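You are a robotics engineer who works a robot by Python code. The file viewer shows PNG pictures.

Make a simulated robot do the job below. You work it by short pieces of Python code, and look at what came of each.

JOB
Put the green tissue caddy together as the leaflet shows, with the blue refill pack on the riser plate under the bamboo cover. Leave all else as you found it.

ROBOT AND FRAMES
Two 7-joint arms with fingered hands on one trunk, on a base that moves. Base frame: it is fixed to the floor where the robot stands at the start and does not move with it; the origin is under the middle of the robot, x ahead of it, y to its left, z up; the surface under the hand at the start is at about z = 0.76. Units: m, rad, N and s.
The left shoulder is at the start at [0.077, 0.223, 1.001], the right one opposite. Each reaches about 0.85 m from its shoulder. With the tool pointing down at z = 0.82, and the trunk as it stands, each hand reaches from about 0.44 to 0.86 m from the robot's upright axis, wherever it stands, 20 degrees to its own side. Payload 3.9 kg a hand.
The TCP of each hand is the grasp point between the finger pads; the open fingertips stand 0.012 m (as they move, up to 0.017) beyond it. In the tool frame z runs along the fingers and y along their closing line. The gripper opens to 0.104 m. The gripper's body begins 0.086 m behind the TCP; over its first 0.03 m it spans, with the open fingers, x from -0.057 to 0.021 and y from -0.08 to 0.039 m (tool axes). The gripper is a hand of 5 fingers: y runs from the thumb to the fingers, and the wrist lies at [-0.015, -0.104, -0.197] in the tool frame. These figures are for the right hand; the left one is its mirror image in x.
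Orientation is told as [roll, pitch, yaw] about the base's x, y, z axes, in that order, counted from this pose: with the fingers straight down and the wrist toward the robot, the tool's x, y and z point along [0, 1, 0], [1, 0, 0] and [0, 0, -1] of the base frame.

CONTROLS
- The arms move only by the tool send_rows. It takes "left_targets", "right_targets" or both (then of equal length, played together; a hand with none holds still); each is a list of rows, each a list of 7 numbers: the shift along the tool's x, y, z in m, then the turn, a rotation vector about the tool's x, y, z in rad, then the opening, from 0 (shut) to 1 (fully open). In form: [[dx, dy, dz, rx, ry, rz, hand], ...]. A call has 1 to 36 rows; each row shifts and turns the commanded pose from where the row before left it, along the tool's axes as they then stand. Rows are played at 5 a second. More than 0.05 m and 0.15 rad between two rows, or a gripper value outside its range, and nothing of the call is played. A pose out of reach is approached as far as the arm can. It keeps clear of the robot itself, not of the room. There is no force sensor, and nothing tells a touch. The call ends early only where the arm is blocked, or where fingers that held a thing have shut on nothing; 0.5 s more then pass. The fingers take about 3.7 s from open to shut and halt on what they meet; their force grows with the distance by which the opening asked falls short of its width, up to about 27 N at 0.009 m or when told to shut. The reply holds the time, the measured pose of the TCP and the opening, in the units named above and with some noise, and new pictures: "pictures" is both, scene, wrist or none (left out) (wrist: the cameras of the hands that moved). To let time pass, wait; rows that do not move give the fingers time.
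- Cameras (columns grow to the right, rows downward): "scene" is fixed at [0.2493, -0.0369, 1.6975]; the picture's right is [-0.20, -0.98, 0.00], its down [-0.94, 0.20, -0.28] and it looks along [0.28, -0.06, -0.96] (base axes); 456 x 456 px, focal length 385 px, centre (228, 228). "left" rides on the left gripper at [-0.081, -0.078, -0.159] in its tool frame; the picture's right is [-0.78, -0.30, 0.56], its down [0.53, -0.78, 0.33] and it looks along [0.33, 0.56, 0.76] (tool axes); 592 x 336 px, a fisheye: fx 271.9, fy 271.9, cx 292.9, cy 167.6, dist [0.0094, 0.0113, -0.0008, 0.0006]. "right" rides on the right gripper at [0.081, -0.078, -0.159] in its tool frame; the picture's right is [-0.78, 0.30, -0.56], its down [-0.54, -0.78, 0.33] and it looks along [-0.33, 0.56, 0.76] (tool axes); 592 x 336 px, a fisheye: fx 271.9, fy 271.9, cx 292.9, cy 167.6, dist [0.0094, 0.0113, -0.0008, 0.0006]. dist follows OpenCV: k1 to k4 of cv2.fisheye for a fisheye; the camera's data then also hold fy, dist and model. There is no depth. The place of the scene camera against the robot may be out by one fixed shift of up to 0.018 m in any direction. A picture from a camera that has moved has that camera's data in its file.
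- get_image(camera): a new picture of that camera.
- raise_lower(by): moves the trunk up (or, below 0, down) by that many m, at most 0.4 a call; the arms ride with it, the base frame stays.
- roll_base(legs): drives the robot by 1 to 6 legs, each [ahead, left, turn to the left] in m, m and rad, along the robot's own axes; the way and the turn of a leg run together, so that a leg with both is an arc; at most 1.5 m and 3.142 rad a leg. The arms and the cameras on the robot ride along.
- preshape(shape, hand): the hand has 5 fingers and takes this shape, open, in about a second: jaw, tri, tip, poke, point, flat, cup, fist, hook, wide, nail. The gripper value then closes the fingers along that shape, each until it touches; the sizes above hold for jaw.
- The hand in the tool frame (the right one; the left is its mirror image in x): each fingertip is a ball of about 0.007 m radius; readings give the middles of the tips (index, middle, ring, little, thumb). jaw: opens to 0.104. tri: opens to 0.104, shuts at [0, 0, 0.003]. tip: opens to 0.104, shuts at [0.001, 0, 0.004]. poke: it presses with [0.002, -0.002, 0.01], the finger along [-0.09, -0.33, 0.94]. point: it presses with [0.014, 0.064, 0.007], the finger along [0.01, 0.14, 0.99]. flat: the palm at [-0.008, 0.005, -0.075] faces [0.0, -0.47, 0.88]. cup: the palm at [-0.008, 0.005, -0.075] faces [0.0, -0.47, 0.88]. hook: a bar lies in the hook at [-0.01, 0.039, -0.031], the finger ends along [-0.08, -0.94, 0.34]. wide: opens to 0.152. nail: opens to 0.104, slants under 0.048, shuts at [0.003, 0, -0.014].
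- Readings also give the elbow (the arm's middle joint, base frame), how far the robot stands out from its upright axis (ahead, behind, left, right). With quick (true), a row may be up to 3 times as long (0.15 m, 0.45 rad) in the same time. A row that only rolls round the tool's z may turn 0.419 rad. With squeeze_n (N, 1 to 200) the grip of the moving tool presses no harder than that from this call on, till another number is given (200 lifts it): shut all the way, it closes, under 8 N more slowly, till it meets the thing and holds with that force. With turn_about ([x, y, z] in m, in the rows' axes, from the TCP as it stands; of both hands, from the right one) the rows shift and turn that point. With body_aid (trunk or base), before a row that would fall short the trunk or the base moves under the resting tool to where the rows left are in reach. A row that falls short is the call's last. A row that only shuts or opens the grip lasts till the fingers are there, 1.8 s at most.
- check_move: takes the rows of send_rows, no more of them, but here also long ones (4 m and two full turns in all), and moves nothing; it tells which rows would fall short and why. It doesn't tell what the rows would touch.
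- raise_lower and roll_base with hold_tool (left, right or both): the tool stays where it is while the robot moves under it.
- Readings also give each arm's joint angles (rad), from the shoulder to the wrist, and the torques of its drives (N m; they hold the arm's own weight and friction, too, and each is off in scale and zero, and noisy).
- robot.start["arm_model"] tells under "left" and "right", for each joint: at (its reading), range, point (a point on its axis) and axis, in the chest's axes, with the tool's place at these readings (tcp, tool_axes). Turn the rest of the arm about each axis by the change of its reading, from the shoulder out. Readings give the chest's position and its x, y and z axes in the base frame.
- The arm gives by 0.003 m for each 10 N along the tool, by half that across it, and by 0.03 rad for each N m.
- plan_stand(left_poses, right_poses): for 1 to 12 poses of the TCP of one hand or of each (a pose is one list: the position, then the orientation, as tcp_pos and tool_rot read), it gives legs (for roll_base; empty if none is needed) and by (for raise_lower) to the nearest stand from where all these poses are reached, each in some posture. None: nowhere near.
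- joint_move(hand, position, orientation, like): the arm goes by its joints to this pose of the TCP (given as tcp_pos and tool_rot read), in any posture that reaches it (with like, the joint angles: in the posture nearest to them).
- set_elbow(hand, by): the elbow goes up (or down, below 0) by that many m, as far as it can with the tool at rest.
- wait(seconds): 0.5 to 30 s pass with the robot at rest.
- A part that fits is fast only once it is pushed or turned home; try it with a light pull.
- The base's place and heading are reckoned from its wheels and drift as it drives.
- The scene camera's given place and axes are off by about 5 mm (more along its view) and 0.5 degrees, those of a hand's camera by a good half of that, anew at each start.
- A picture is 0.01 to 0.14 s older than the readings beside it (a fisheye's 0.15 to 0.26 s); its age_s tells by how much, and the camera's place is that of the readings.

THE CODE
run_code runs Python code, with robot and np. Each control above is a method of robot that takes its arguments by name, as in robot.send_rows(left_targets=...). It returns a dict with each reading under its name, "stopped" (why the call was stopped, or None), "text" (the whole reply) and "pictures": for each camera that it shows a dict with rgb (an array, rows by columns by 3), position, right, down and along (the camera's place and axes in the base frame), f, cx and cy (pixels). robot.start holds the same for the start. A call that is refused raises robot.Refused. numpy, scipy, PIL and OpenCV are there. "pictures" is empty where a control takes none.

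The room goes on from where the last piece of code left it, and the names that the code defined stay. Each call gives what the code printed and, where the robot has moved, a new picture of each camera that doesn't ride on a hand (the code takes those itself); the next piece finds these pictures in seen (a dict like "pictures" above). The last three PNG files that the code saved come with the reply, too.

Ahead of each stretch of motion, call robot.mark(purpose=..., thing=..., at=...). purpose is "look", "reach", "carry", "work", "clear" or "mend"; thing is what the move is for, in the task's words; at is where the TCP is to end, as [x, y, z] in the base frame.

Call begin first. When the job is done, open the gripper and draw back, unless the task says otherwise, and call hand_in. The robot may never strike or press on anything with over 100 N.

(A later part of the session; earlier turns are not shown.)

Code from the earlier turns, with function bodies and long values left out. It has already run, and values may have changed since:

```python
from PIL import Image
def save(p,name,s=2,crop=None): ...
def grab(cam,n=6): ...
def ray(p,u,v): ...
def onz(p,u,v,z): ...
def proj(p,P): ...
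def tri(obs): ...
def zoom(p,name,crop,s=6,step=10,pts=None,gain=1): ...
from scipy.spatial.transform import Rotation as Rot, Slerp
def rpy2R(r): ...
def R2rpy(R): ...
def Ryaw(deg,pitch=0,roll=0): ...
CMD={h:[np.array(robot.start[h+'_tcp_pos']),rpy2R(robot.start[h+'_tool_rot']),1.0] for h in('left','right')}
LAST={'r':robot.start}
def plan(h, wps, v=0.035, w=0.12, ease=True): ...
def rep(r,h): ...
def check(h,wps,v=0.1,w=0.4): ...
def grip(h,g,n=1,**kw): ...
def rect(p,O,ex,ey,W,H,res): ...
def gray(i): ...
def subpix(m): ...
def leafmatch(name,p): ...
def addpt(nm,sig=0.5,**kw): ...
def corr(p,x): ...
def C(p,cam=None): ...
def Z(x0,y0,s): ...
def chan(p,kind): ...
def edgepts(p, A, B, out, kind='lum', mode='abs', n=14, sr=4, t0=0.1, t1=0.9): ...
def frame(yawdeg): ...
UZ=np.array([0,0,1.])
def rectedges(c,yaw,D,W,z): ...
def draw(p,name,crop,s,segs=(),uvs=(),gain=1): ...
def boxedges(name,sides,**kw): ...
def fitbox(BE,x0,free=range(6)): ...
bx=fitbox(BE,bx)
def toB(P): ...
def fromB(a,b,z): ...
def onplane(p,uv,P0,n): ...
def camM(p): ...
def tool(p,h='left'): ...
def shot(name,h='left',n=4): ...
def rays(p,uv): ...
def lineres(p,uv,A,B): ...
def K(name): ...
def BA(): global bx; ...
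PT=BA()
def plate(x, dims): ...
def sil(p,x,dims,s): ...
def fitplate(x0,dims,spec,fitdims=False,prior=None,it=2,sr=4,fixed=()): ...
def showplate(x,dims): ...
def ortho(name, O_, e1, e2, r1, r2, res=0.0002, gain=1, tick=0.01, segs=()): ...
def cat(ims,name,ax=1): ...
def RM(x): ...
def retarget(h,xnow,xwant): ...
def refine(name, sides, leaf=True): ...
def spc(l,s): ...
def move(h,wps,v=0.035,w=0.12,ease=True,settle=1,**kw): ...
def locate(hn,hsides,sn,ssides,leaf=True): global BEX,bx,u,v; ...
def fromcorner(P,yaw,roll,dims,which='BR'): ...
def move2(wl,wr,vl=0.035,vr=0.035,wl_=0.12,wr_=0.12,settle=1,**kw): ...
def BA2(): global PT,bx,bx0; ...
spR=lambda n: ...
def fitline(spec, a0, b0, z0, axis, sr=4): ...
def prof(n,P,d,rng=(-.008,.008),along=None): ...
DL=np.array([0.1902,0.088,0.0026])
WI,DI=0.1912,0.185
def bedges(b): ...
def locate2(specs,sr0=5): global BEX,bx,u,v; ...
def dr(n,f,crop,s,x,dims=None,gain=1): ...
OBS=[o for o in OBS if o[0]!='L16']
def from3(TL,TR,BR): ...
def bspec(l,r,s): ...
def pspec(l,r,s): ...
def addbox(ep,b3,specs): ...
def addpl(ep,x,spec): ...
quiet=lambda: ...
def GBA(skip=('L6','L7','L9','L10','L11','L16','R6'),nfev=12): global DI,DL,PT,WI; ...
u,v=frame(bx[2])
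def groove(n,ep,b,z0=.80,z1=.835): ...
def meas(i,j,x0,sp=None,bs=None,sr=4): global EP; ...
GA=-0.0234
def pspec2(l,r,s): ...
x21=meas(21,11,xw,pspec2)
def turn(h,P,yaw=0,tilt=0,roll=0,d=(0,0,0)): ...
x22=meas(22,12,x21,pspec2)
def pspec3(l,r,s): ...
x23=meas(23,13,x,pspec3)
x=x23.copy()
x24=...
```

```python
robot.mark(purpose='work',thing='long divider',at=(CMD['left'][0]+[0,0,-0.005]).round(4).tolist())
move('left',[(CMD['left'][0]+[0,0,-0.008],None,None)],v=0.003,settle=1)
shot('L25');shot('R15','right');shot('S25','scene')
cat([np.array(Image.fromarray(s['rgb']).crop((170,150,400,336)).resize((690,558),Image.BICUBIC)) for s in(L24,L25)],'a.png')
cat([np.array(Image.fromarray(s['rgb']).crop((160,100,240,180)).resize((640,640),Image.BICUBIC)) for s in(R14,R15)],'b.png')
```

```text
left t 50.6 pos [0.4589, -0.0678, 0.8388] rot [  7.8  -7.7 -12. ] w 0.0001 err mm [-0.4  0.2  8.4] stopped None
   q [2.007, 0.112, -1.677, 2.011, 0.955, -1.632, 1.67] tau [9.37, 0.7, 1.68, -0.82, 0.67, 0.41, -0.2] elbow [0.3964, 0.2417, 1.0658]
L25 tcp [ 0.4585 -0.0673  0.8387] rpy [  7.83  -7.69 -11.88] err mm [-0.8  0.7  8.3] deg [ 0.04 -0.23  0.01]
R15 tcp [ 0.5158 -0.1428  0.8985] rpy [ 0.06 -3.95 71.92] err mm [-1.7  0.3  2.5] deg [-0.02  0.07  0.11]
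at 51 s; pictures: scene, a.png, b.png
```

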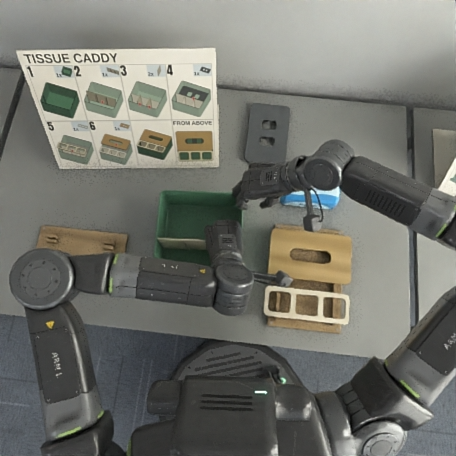

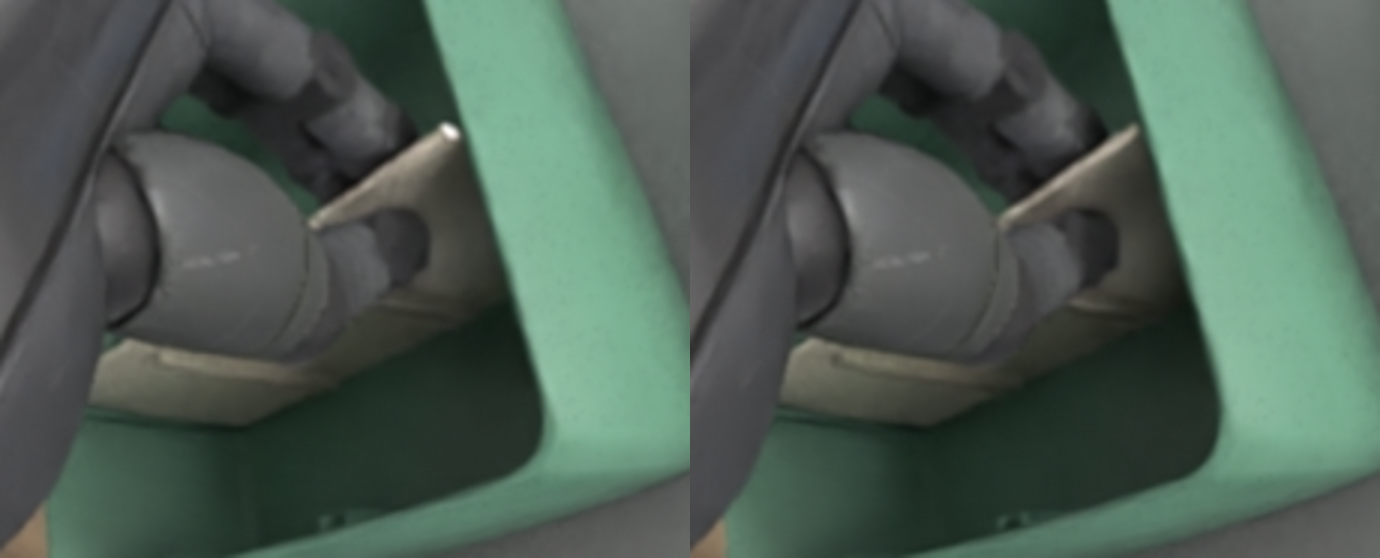

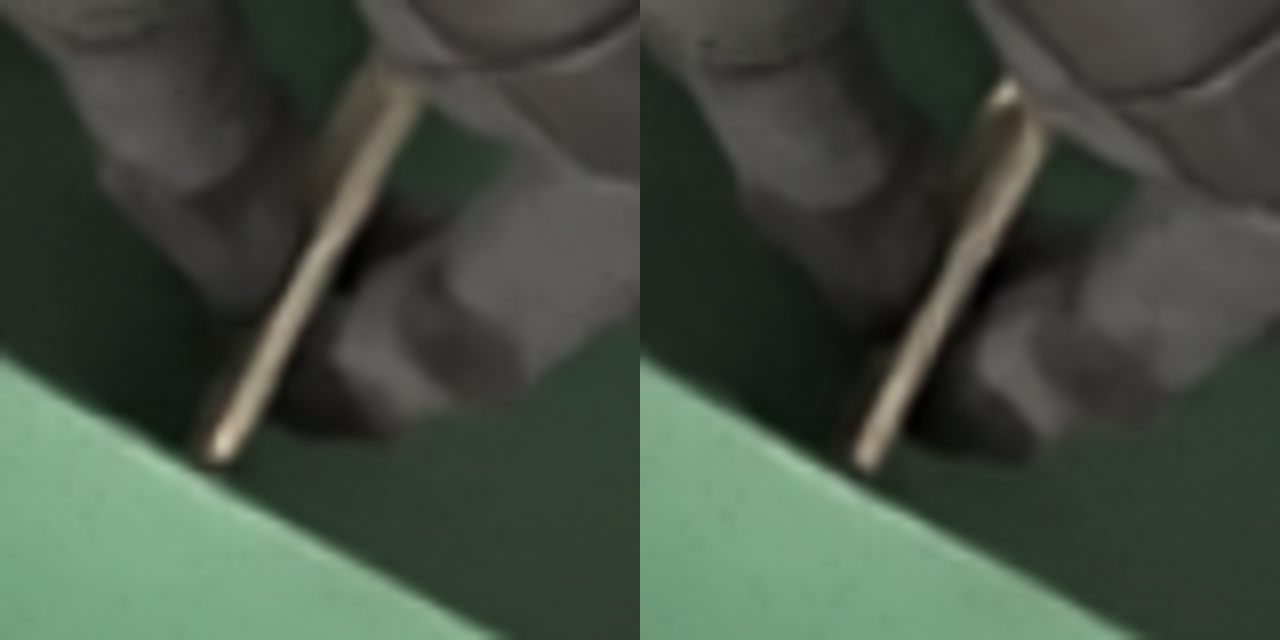

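```python
move('left',[(CMD['left'][0]+[0,0,0.0115],None,None)],v=0.004,settle=2)
shot('L26');shot('R16','right');shot('S26','scene')
cat([np.array(Image.fromarray(s['rgb']).crop((170,80,440,336)).resize((675,640),Image.BICUBIC)) for s in(L25,L26)],'a.png')
cat([np.array(Image.fromarray(s['rgb']).crop((100,100,260,260)).resize((640,640),Image.BICUBIC)) for s in(R15,R16)],'b.png')
```

```text
left t 51.9 pos [0.4582, -0.0676, 0.843] rot [  7.8  -7.2 -12. ] w 0.0001 err mm [-1.1  0.4  1.1] stopped None
   q [2.032, 0.112, -1.674, 2.007, 0.983, -1.627, 1.667] tau [14.35, 2.22, 5.72, -0.94, -0.98, -0.19, -0.13] elbow [0.3988, 0.2398, 1.0736]
L26 tcp [ 0.4589 -0.0676  0.843 ] rpy [  7.9   -7.31 -11.9 ] err mm [-0.4  0.4  1.1] deg [0.19 0.12 0.  ]
R16 tcp [ 0.5163 -0.143   0.899 ] rpy [ 0.04 -3.96 71.93] err mm [-1.1  0.2  3. ] deg [-0.02  0.04  0.12]
at 52 s; pictures: scene, a.png, b.png
```

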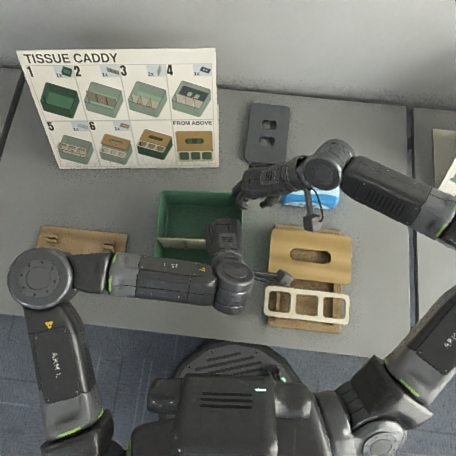

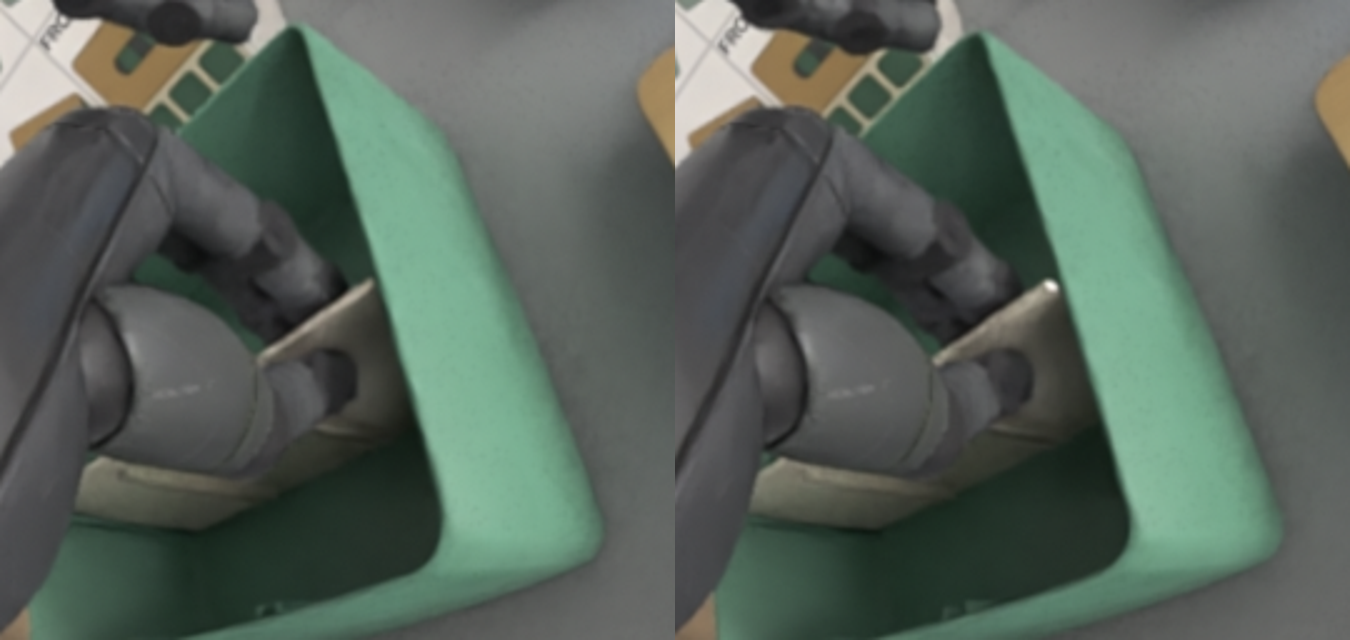

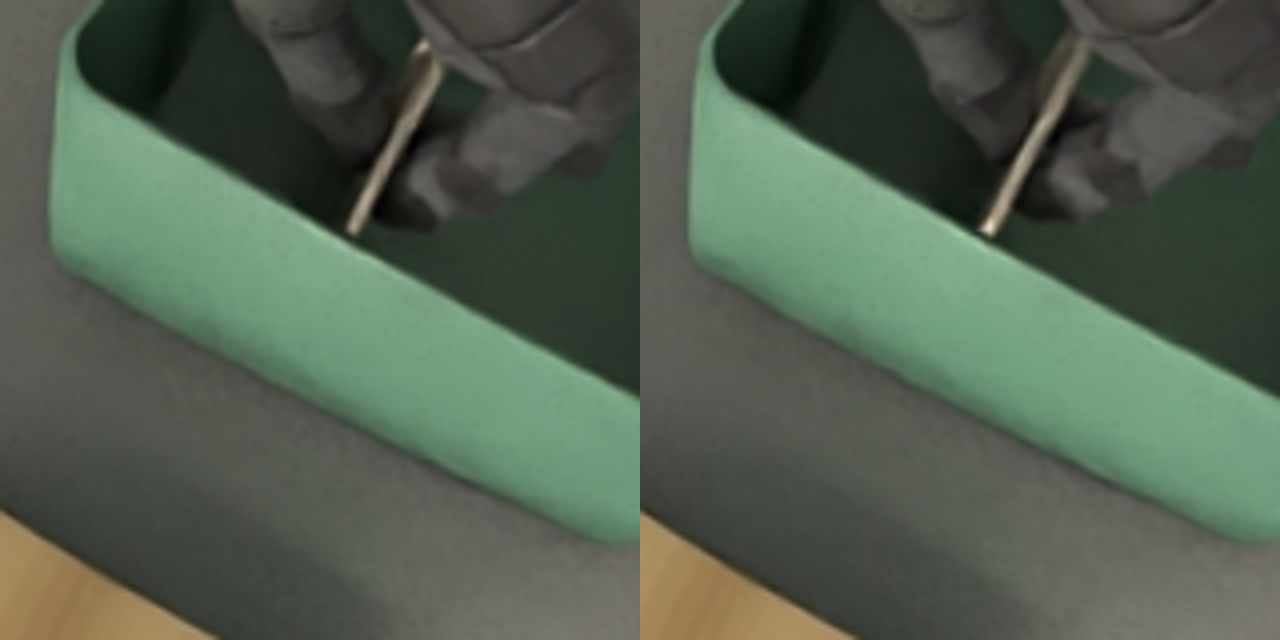

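```python
move('left',[(CMD['left'][0]+[0,0,-0.0185],None,None)],v=0.004,settle=2)
shot('L27');shot('R17','right');shot('S27','scene')
cat([np.array(Image.fromarray(s['rgb']).crop((170,80,440,336)).resize((675,640),Image.BICUBIC)) for s in(L25,L27)],'a.png')
cat([np.array(Image.fromarray(s['rgb']).crop((160,100,240,180)).resize((640,640),Image.BICUBIC)) for s in(R15,R17)],'b.png')
cat([np.array(Image.fromarray(s['rgb']).crop((145,215,215,265)).resize((700,500),Image.BICUBIC)) for s in(S25,S27)],'c.png')
```

```text
left t 53.8 pos [0.4577, -0.0693, 0.8372] rot [  7.7  -8.1 -11.7] w 0.0001 err mm [-1.6 -1.3 13.8] stopped None
   q [2.012, 0.106, -1.688, 2.004, 0.953, -1.625, 1.679] tau [6.1, -0.46, -1.14, -0.41, 1.49, 1.08, -0.12] elbow [0.3985, 0.2387, 1.0686]
L27 tcp [ 0.4593 -0.0689  0.8374] rpy [  7.69  -7.99 -11.68] err mm [ 0.  -0.9 14. ] deg [-0.15 -0.5   0.19]
R17 tcp [ 0.5154 -0.1425  0.8985] rpy [ 0.04 -3.94 71.93] err mm [-2.   0.7  2.5] deg [-0.04  0.06  0.11]
at 54 s; pictures: scene, a.png, b.png, c.png
```

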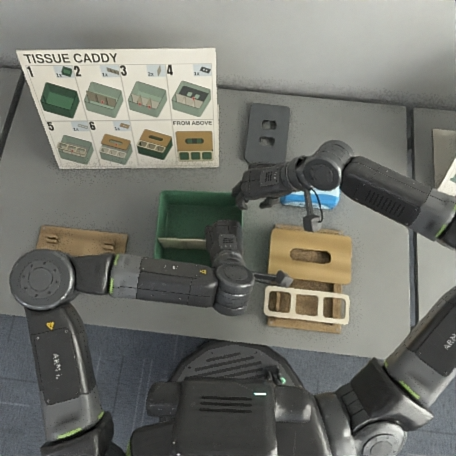

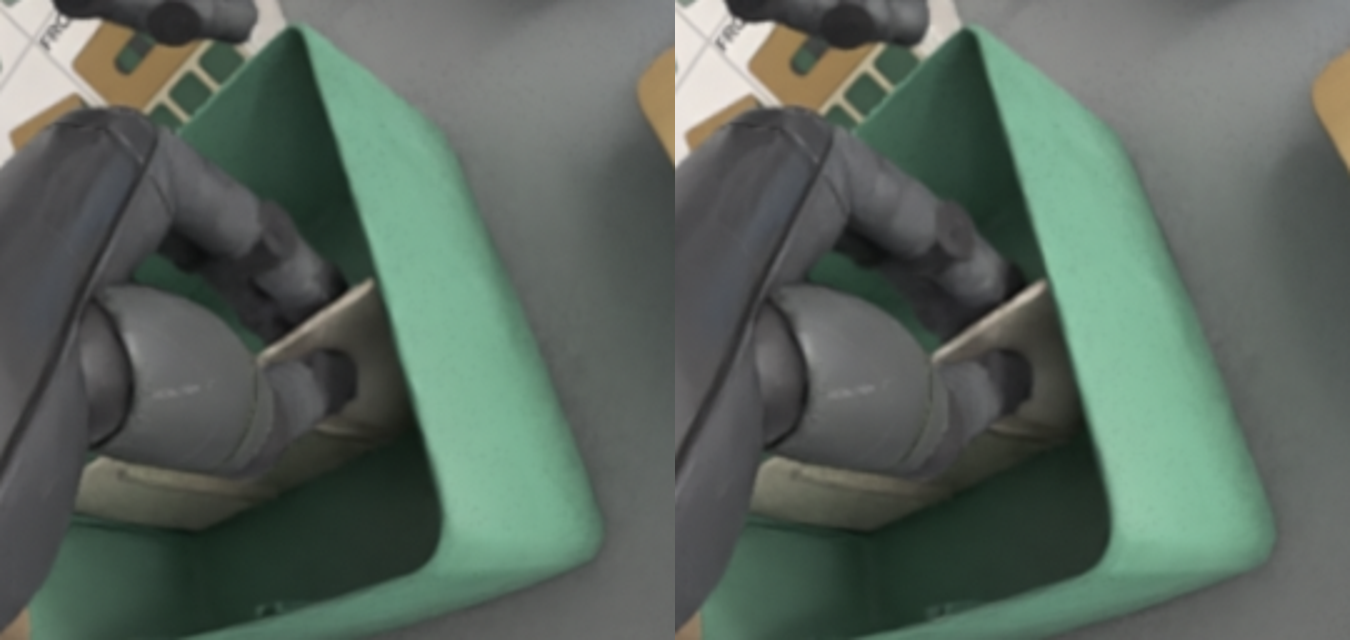

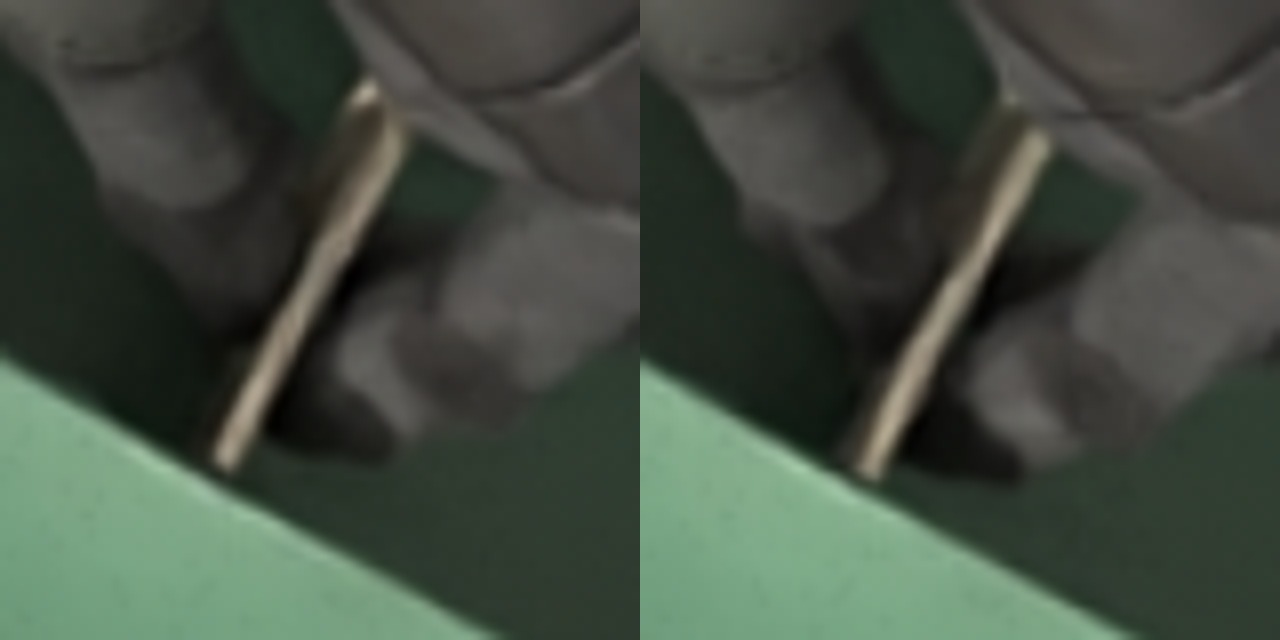

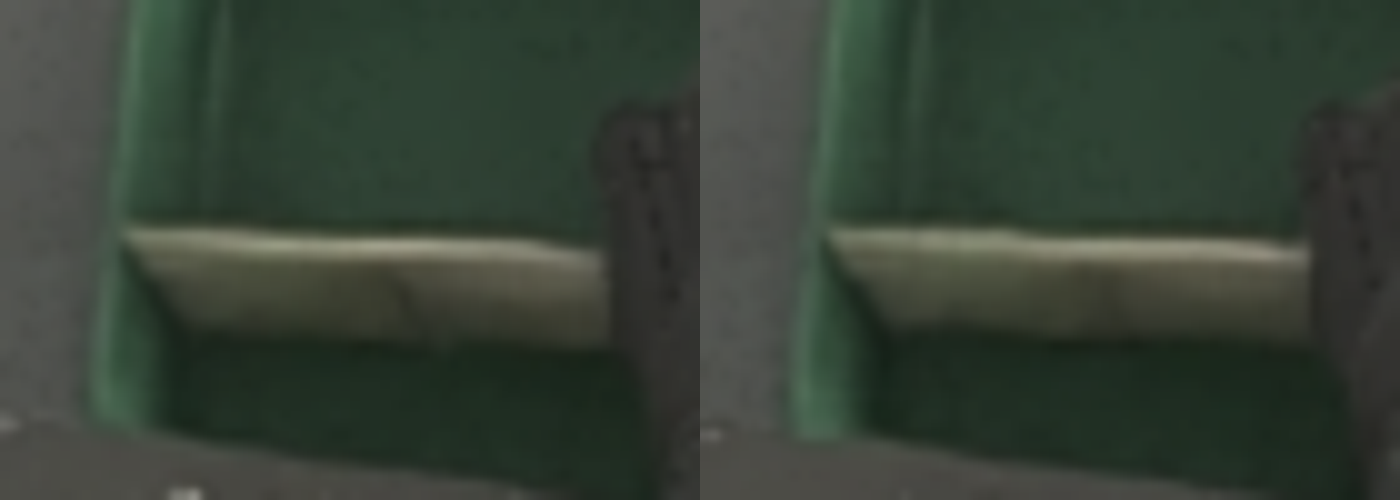

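```python
for k in('s1TR','s1TL','s1BR','s2TR','s2TL','rackNR','rackFR'): print(k,PT[k].round(4))
tr,Rr=tool(R14,'right')
for q in[(445,97),(490,50)]:
    P=onplane(K('L24'),(q[0]/2,q[1]/2),tr-0.022*Rr[:,0],Rr[:,0]);print((Rr.T@(P-tr)).round(3))
tr,Rr=tool(R7,'right');P=onplane(K('L17'),(308,102),tr-0.022*Rr[:,0],Rr[:,0]);print((Rr.T@(P-tr)).round(3))
c1=(PT['s1TR']+PT['s1TL'])/2;d=PT['s1TL']-PT['s1TR'];y1=np.degrees(np.arctan2(-d[0],d[1]));print(c1,y1,np.linalg.norm(d))
p=CMD['left'][0]
check('left',[(p+[0,0,0.07],None,None),(c1+[0,0,0.05],Ryaw(y1,pitch=-4),None),(c1-[0,0,0.012],None,None),(c1+[0,0,0.09],None,None),(fromB(-0.058,-0.031,0.925),Ryaw(bx[2]-90,pitch=-4),None),(fromB(-0.058,-0.031,0.83),None,None)])
```

```text
s1TR [0.4467 0.2225 0.8423]
s1TL [0.4673 0.2836 0.8438]
s1BR [0.4465 0.2212 0.7719]
s2TR [0.4796 0.3224 0.8386]
s2TL [0.4993 0.383  0.8429]
rackNR [0.4116 0.2153 0.7707]
rackFR [0.5378 0.1734 0.7718]
[-0.022  0.028 -0.032]
[-0.022  0.003 -0.033]
[-0.022  0.028 -0.034]
[0.45701208 0.2530532  0.84306964] -18.60903720154281 0.06442502160089143
every row is in reach
left fingertips at the last pose, as now bent (base frame): [[0.418, -0.034, 0.828], [0.435, -0.039, 0.829], [0.455, -0.03, 0.896], [0.467, -0.031, 0.901], [0.431, -0.026, 0.829]]
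at 54 s; pictures: scene
```

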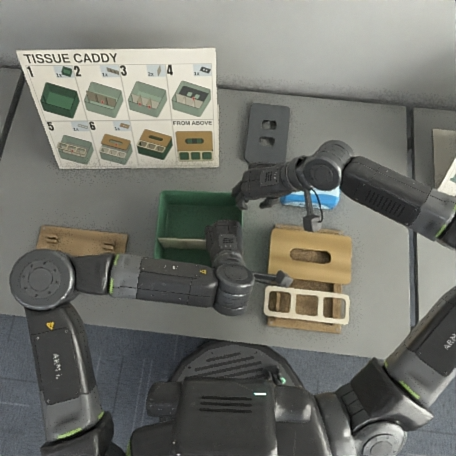

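```python
p=CMD['left'][0].copy()
robot.mark(purpose='clear',thing='long divider',at=(p+[0,0,0.06]).round(4).tolist())
def rows_of(h,*segs):
    rows=[]
    for s in segs:
        if isinstance(s,float): rows.append([0,0,0,0,0,0,s]);CMD[h][2]=s
        else: r_,CMD[h]=plan(h,*s);rows+=r_
    return rows
def send(h,rows,**kw):
    r=robot.send_rows(**{h+'_targets':rows},**kw);LAST['r']=r;rep(r,h)
    if r['stopped']: print(r['text'])
    return r
send('left',rows_of('left',([(p+[0,0,0.010],None,None)],0.01,0.1,False),0.2))
robot.mark(purpose='reach',thing='first short divider',at=(c1-[0,0,0.012]).round(4).tolist())
move('left',[(p+[0,0,0.05],None,0.22),(p+[0,0.03,0.072],None,None),(c1+[0,0,0.04],Ryaw(y1,pitch=-6),0.25)],v=0.032,settle=2)
shot('L28');shot('R18','right');shot('S28','scene');save(L28,'a.png');save(R18,'b.png');zoom(S28,'c.png',(10,170,260,310),5)
```

```text
left t 55.7 pos [0.4581, -0.0681, 0.8348] rot [  7.9  -7.4 -12.1] w 0.0199 err mm [-1.2 -0.1  1.4] stopped None
   q [2.012, 0.108, -1.686, 2.009, 0.96, -1.627, 1.676] tau [13.45, 2.01, 5.34, -1.03, -0.88, -0.14, -0.11] elbow [0.3996, 0.2385, 1.07]
left t 59.7 pos [0.4587, 0.253, 0.8839] rot [  0.   -6.  -18.7] w 0.0251 err mm [ 1.7 -0.1  0.8] stopped None
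   q [2.018, 1.381, -1.52, 2.33, 1.309, -1.131, 0.712] tau [7.43, -1.62, 4.99, -1.26, -0.57, 0.66, -0.09] elbow [0.1553, 0.5407, 1.0212]
L28 tcp [0.4563 0.2534 0.8843] rpy [  0.05  -5.9  -18.6 ] err mm [-0.7  0.3  1.2] deg [0.07 0.08 0.01]
R18 tcp [ 0.5169 -0.1418  0.8984] rpy [ 0.04 -3.93 71.94] err mm [-0.5  1.4  2.4] deg [-0.06  0.06  0.12]
at 60 s; pictures: scene, a.png, b.png, c.png
```

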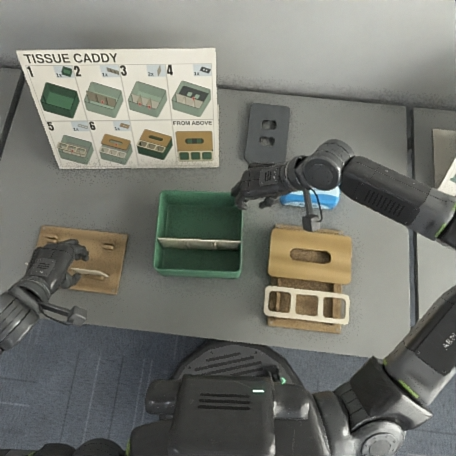

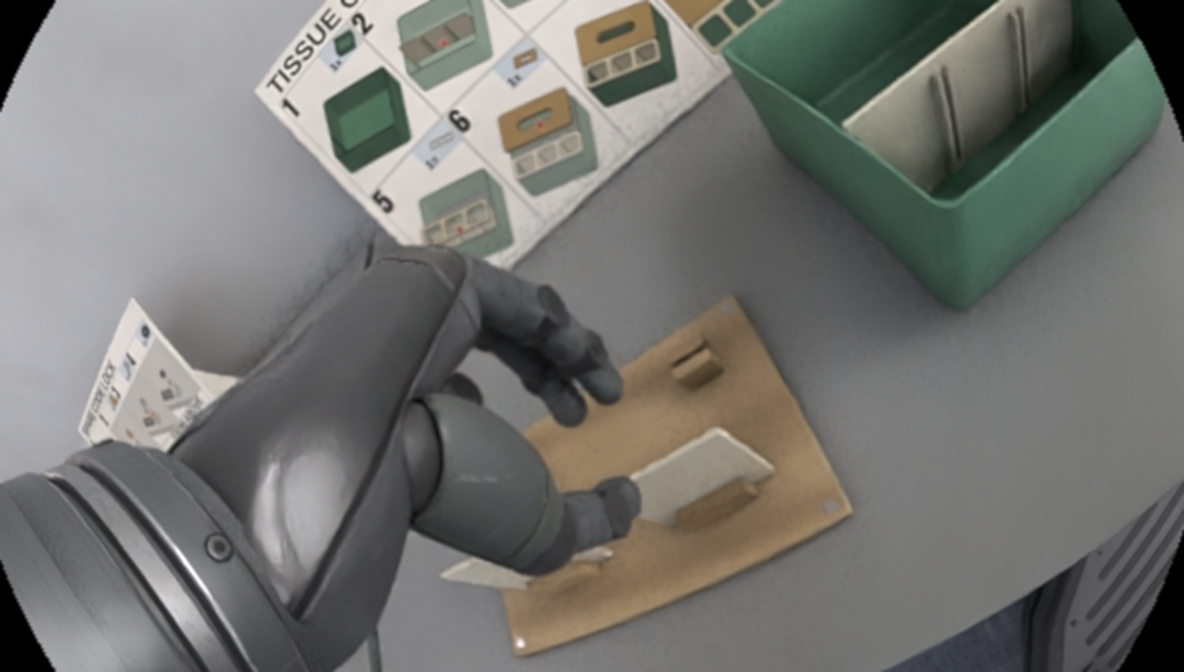

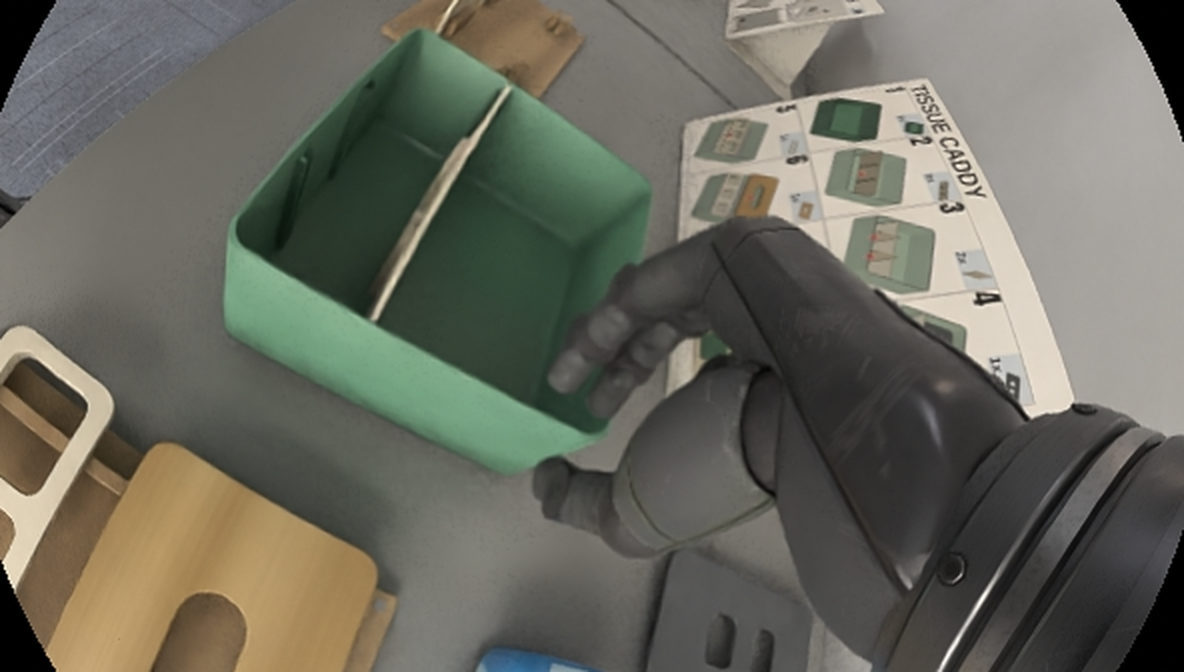

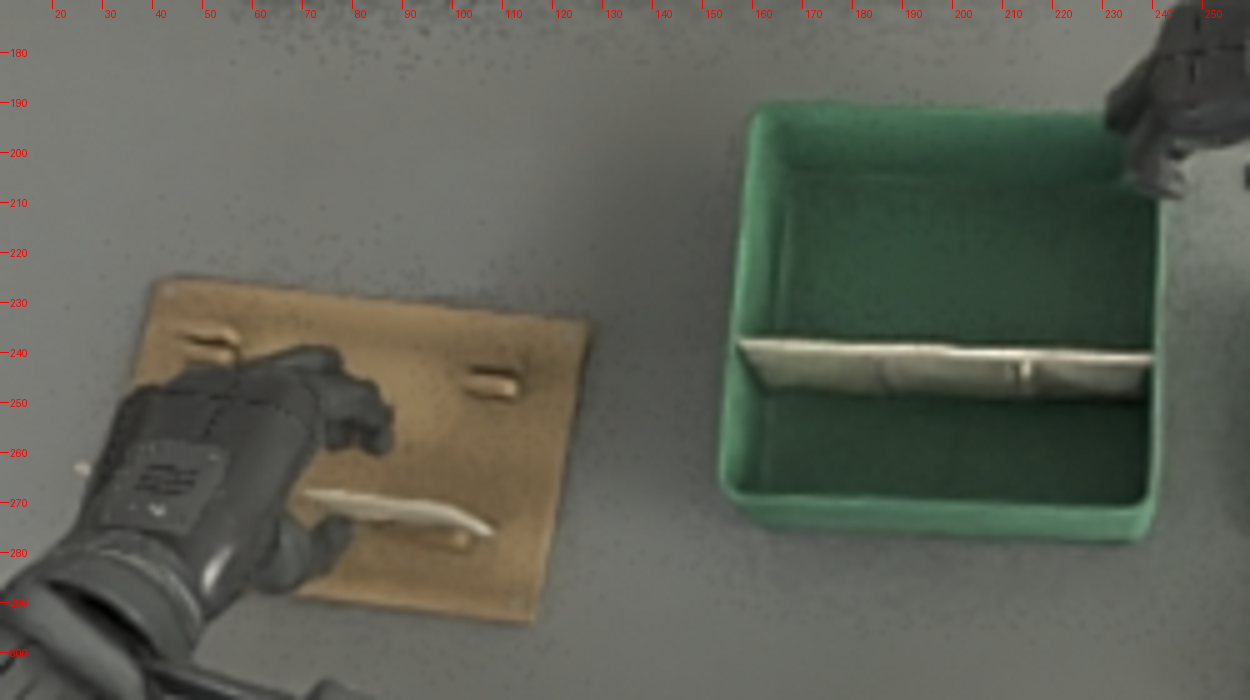

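```python
b28={'L28':[('far',.08,.3),('ileft',.1,.3),('ileft',.45,.9),('inear',.15,.9)],'R18':[('iright',.12,.55),('iright',.68,.9),('inear',.1,.85),('left',.1,.3),('left',.5,.92)],'S28':[('far',.1,.8),('left',.1,.9),('right',.35,.9),('inear',.1,.9)]}
locate2(b28);addbox(28,bx[:3],b28)
zoom(L28,'a.png',(210,190,440,336),6)
xs=np.array([*c1,y1,0,0])
sps=[('L28','top',.1,.75,'blue','fall'),('L28','R',.1,.85,'blue','fall'),('L2','topm',.1,.9,'blue','ridge'),('L3','topm',.1,.9,'blue','ridge'),('L1','Rm',.15,.8,'blue','ridge'),('L1','topm',.15,.8,'blue','ridge'),('S1','top',.15,.85,'blue','fall')]
DS=np.array([.0645,.0715,.003])
def pts_prior(lst):
    def f(z):
        E,h=plate(z[:6],z[6:]);c={'TR':E['top'][0],'TL':E['top'][1],'BR':E['bot'][0],'BL':E['bot'][1]}
        return np.concatenate([(proj(K(n),c[k])-q)/s for n,k,q,s in lst])
    return f
lst=[(o[0],o[1][2:],o[2],.6) for o in OBS if o[1] in('s1TL','s1BR') or(o[1]=='s1TR' and o[0] in('L2','L3'))]
pp=pts_prior(lst)
xs1,DS,EP=fitplate(xs,DS,sps,True,prior=lambda z:np.r_[pp(z),z[5]/.1,(z[2]-z[7]-0.7708)/.001])
draw(K('L28'),'b.png',(300,190,440,280),9,[sil(K('L28'),xs1,DS,k) for k in('top','bot','R','L')])
xl,_,EP=fitplate([*fromB(GA,0,0.856),bx[2],0,0],DL,[('L28','top',.25,.92,'red','fall'),('R18','top',.05,.95,'red','fall'),('S28','top',.05,.95,'red','fall'),('S28','bot',.1,.9,'red','fall'),('L28','bot',.1,.6,'red','fall')],prior=lambda z:[toB(z[:3])[1]/.0005]);showplate(xl,DL)
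cat([ortho('L28',fromB(GA-0.0065,0,0),-v,UZ,(-.06,.06),(.77,.865),.0002,1.3),ortho('R18',fromB(-DI/2+0.005,0,0),-v,UZ,(-.06,.06),(.77,.865),.0002,3)],'c.png')
```

```text
L28 43
R18 45
box [  0.4934  -0.0155 -13.7173] [('L28', [-0.2, -0.5, -0.3, 0.0, 0.4, -2.6]), ('R18', [-0.3, 0.0, 0.0, -0.5, -1.2, -1.7])] [('L28', 'far', 6, 0.19), ('L28', 'ileft', 8, -0.15), ('L28', 'ileft', 10, -0.06), ('L28', 'inear', 8, 0.04), ('R18', 'iright', 10, -0.04), ('R18', 'iright', 10, 0.12), ('R18', 'inear', 10, 0.05), ('R18', 'left', 10, -0.08), ('R18', 'left', 10, -0.01), ('S28', 'far', 10, -0.05), ('S28', 'left', 10, -0.22), ('S28', 'right', 10, -0.73), ('S28', 'inear', 10, -0.05)]
pose [  0.4572   0.2526   0.8429 -18.1787  -0.0239  -0.0515] dims [0.066  0.0716 0.0044] sd [0.0001 0.0002 0.0006 0.2339 0.3278 0.1059 0.0004 0.001  0.0006]
[('L28', 'top', 9, -0.05), ('L28', 'R', 10, -0.3), ('L2', 'topm', 10, -0.4), ('L3', 'topm', 9, 0.7), ('L1', 'Rm', 10, -0.09), ('L1', 'topm', 9, -0.27), ('S1', 'top', 10, -0.14)]
pose [  0.4712  -0.0101   0.8561 -13.8725  -1.3099  -0.3644] dims [0.1872 0.0872 0.0031] sd [0.0002 0.0005 0.0004 0.1715 0.2581 0.5173 0.     0.     0.    ]
[('L28', 'top', 7, 0.06), ('R18', 'top', 10, -0.02), ('S28', 'top', 10, 0.09), ('S28', 'bot', 8, 0.11), ('L28', 'bot', 10, -0.09)]
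TR [-0.0231 -0.0936  0.8567] TL [-0.0225  0.0936  0.8555] BR [-0.0211 -0.0941  0.7695] BL [-0.0205  0.093   0.7683]
at 60 s; pictures: a.png, b.png, c.png
```

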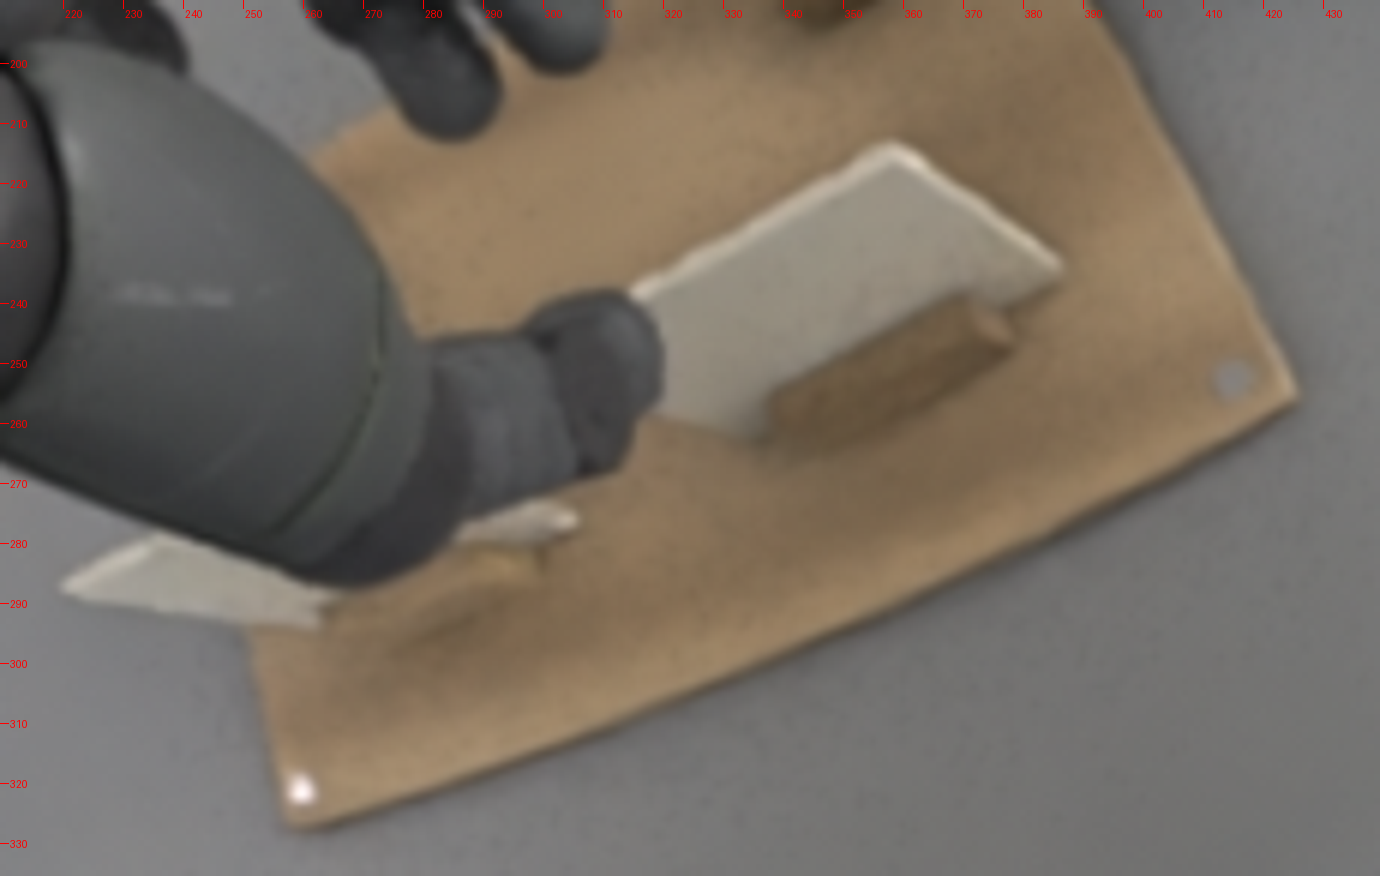

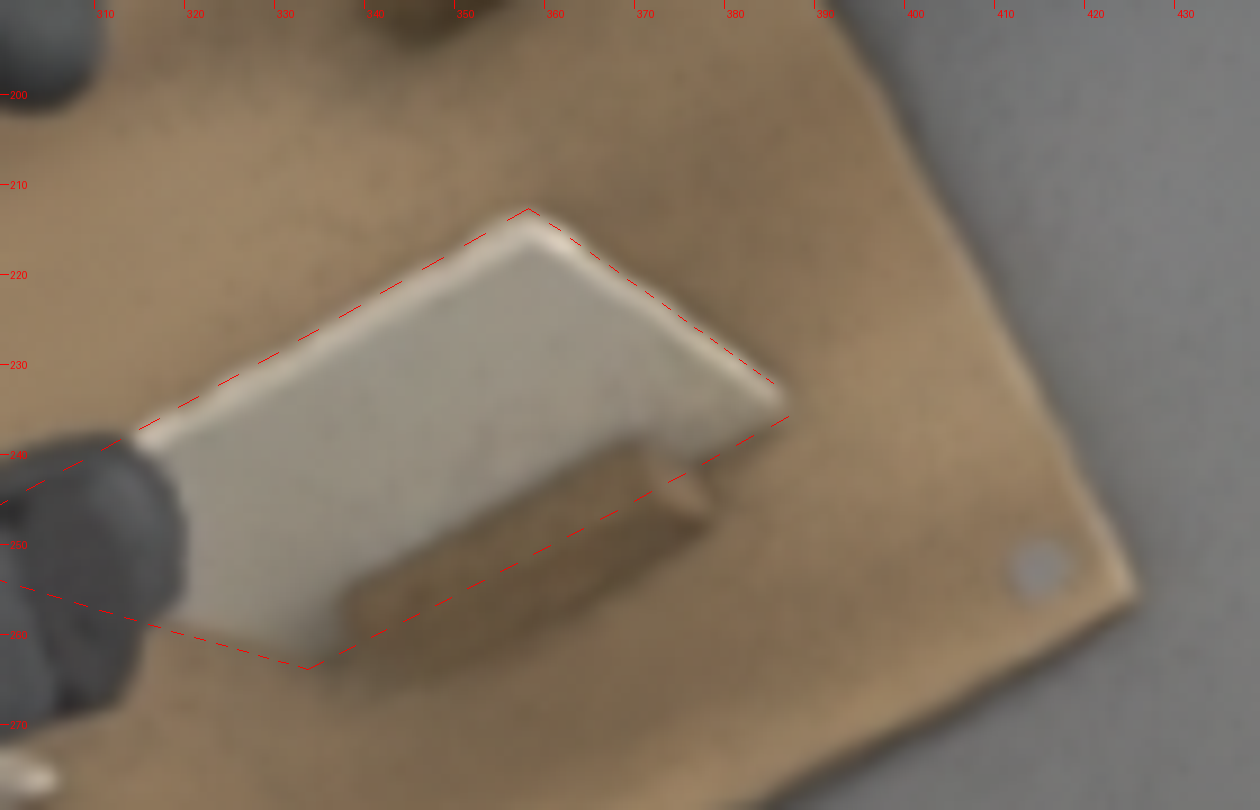

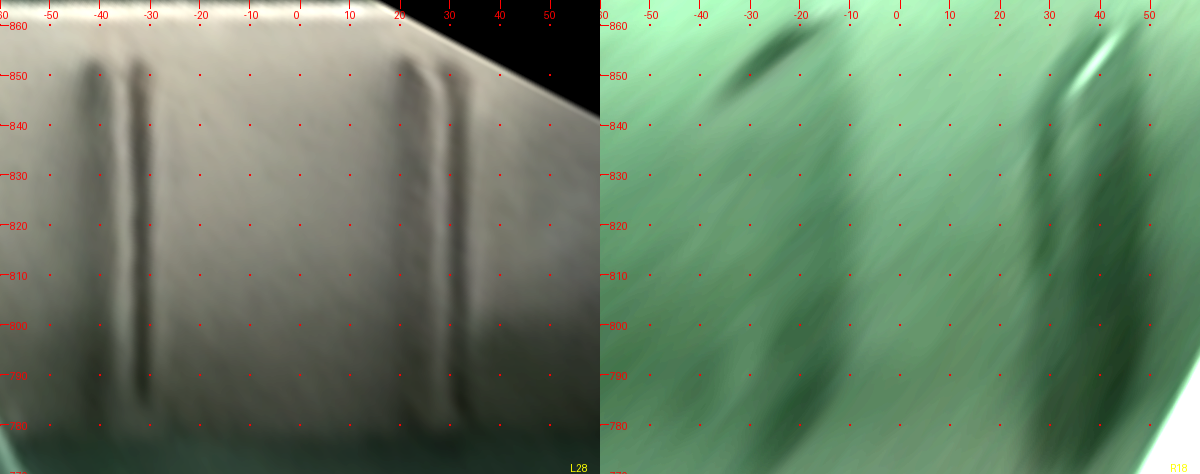

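```python
DS=np.array([.065,.0716,.003]);SA=-0.0581;SB=0.0316
pg=np.array([0.4579,0.2523,0.830])
move('left',[(pg,Ryaw(-18.2,pitch=-6),0.16)],v=0.022,settle=1)
shot('L29')
grip('left',0.0,1,squeeze_n=20)
shot('L30')
tg=fromB(SA,-SB,0.925)
robot.mark(purpose='carry',thing='first short divider',at=[*tg[:2].round(4),0.83])
move('left',[(pg+[0,0,0.03],None,None),(pg+[0,-0.005,0.07],Ryaw(-22,pitch=-6),None),(pg+[-0.005,-0.05,0.1],Ryaw(-38,pitch=-6),None),(tg,Ryaw(bx[2]-90,pitch=-6),None)],v=0.028,w=0.11,settle=2)
shot('L31');shot('R19','right');shot('S31','scene');save(L31,'a.png');save(R19,'b.png')
cat([np.array(Image.fromarray(s['rgb']).crop((250,160,400,290)).resize((450,390),Image.BICUBIC)) for s in(L29,L30,L31)],'c.png')
```

```text
left t 61.1 pos [0.4575, 0.2523, 0.8307] rot [ -0.1  -5.9 -18.2] w 0.0169 err mm [-0.4  0.   0.7] stopped None
   q [1.885, 1.395, -1.587, 2.36, 1.122, -1.025, 0.784] tau [8.34, -0.34, 5.19, -0.23, -0.47, 0.65, -0.14] elbow [0.1571, 0.5428, 1.0072]
L29 tcp [0.4568 0.2525 0.8311] rpy [ -0.03  -5.82 -18.1 ] err mm [-1.1  0.2  1.1] deg [0.03 0.18 0.09]
left t 62.9 pos [0.4577, 0.2522, 0.8309] rot [ -0.1  -5.9 -18.2] w 0.0002 err mm [-0.2 -0.1  0.9] stopped None
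   q [1.885, 1.395, -1.587, 2.36, 1.122, -1.025, 0.784] tau [7.84, 0.37, 5.07, -0.31, -0.39, 0.65, -0.14] elbow [0.1571, 0.5428, 1.0072]
   tips [[-0.0082, 0.0054, 0.0033], [0.0061, 0.0048, 0.0038], [0.0246, -0.0069, -0.0617], [0.0362, -0.0071, -0.0673], [-0.0012, -0.0075, 0.0022]]
L30 tcp [0.457  0.2525 0.8312] rpy [ -0.01  -5.86 -18.13] err mm [-0.9  0.2  1.2] deg [0.03 0.14 0.07]
left t 67.7 pos [0.4281, -0.0323, 0.9254] rot [   0.1   -6.1 -103.7] w 0.0002 err mm [-1.3  0.1  0.4] stopped None
   q [1.932, 0.503, -1.372, 1.775, 2.103, -1.141, -0.55] tau [14.09, 1.28, 6.04, -1.15, 0.56, 0.7, -0.14] elbow [0.3703, 0.3632, 1.0415]
L31 tcp [ 0.4275 -0.0318  0.9269] rpy [   0.05   -5.94 -103.67] err mm [-1.9  0.6  1.9] deg [ 0.05 -0.06  0.06]
R19 tcp [ 0.5161 -0.1437  0.8975] rpy [ 0.08 -3.9  71.96] err mm [-1.3 -0.5  1.5] deg [-0.07  0.1   0.14]
at 68 s; pictures: scene, a.png, b.png, c.png
```

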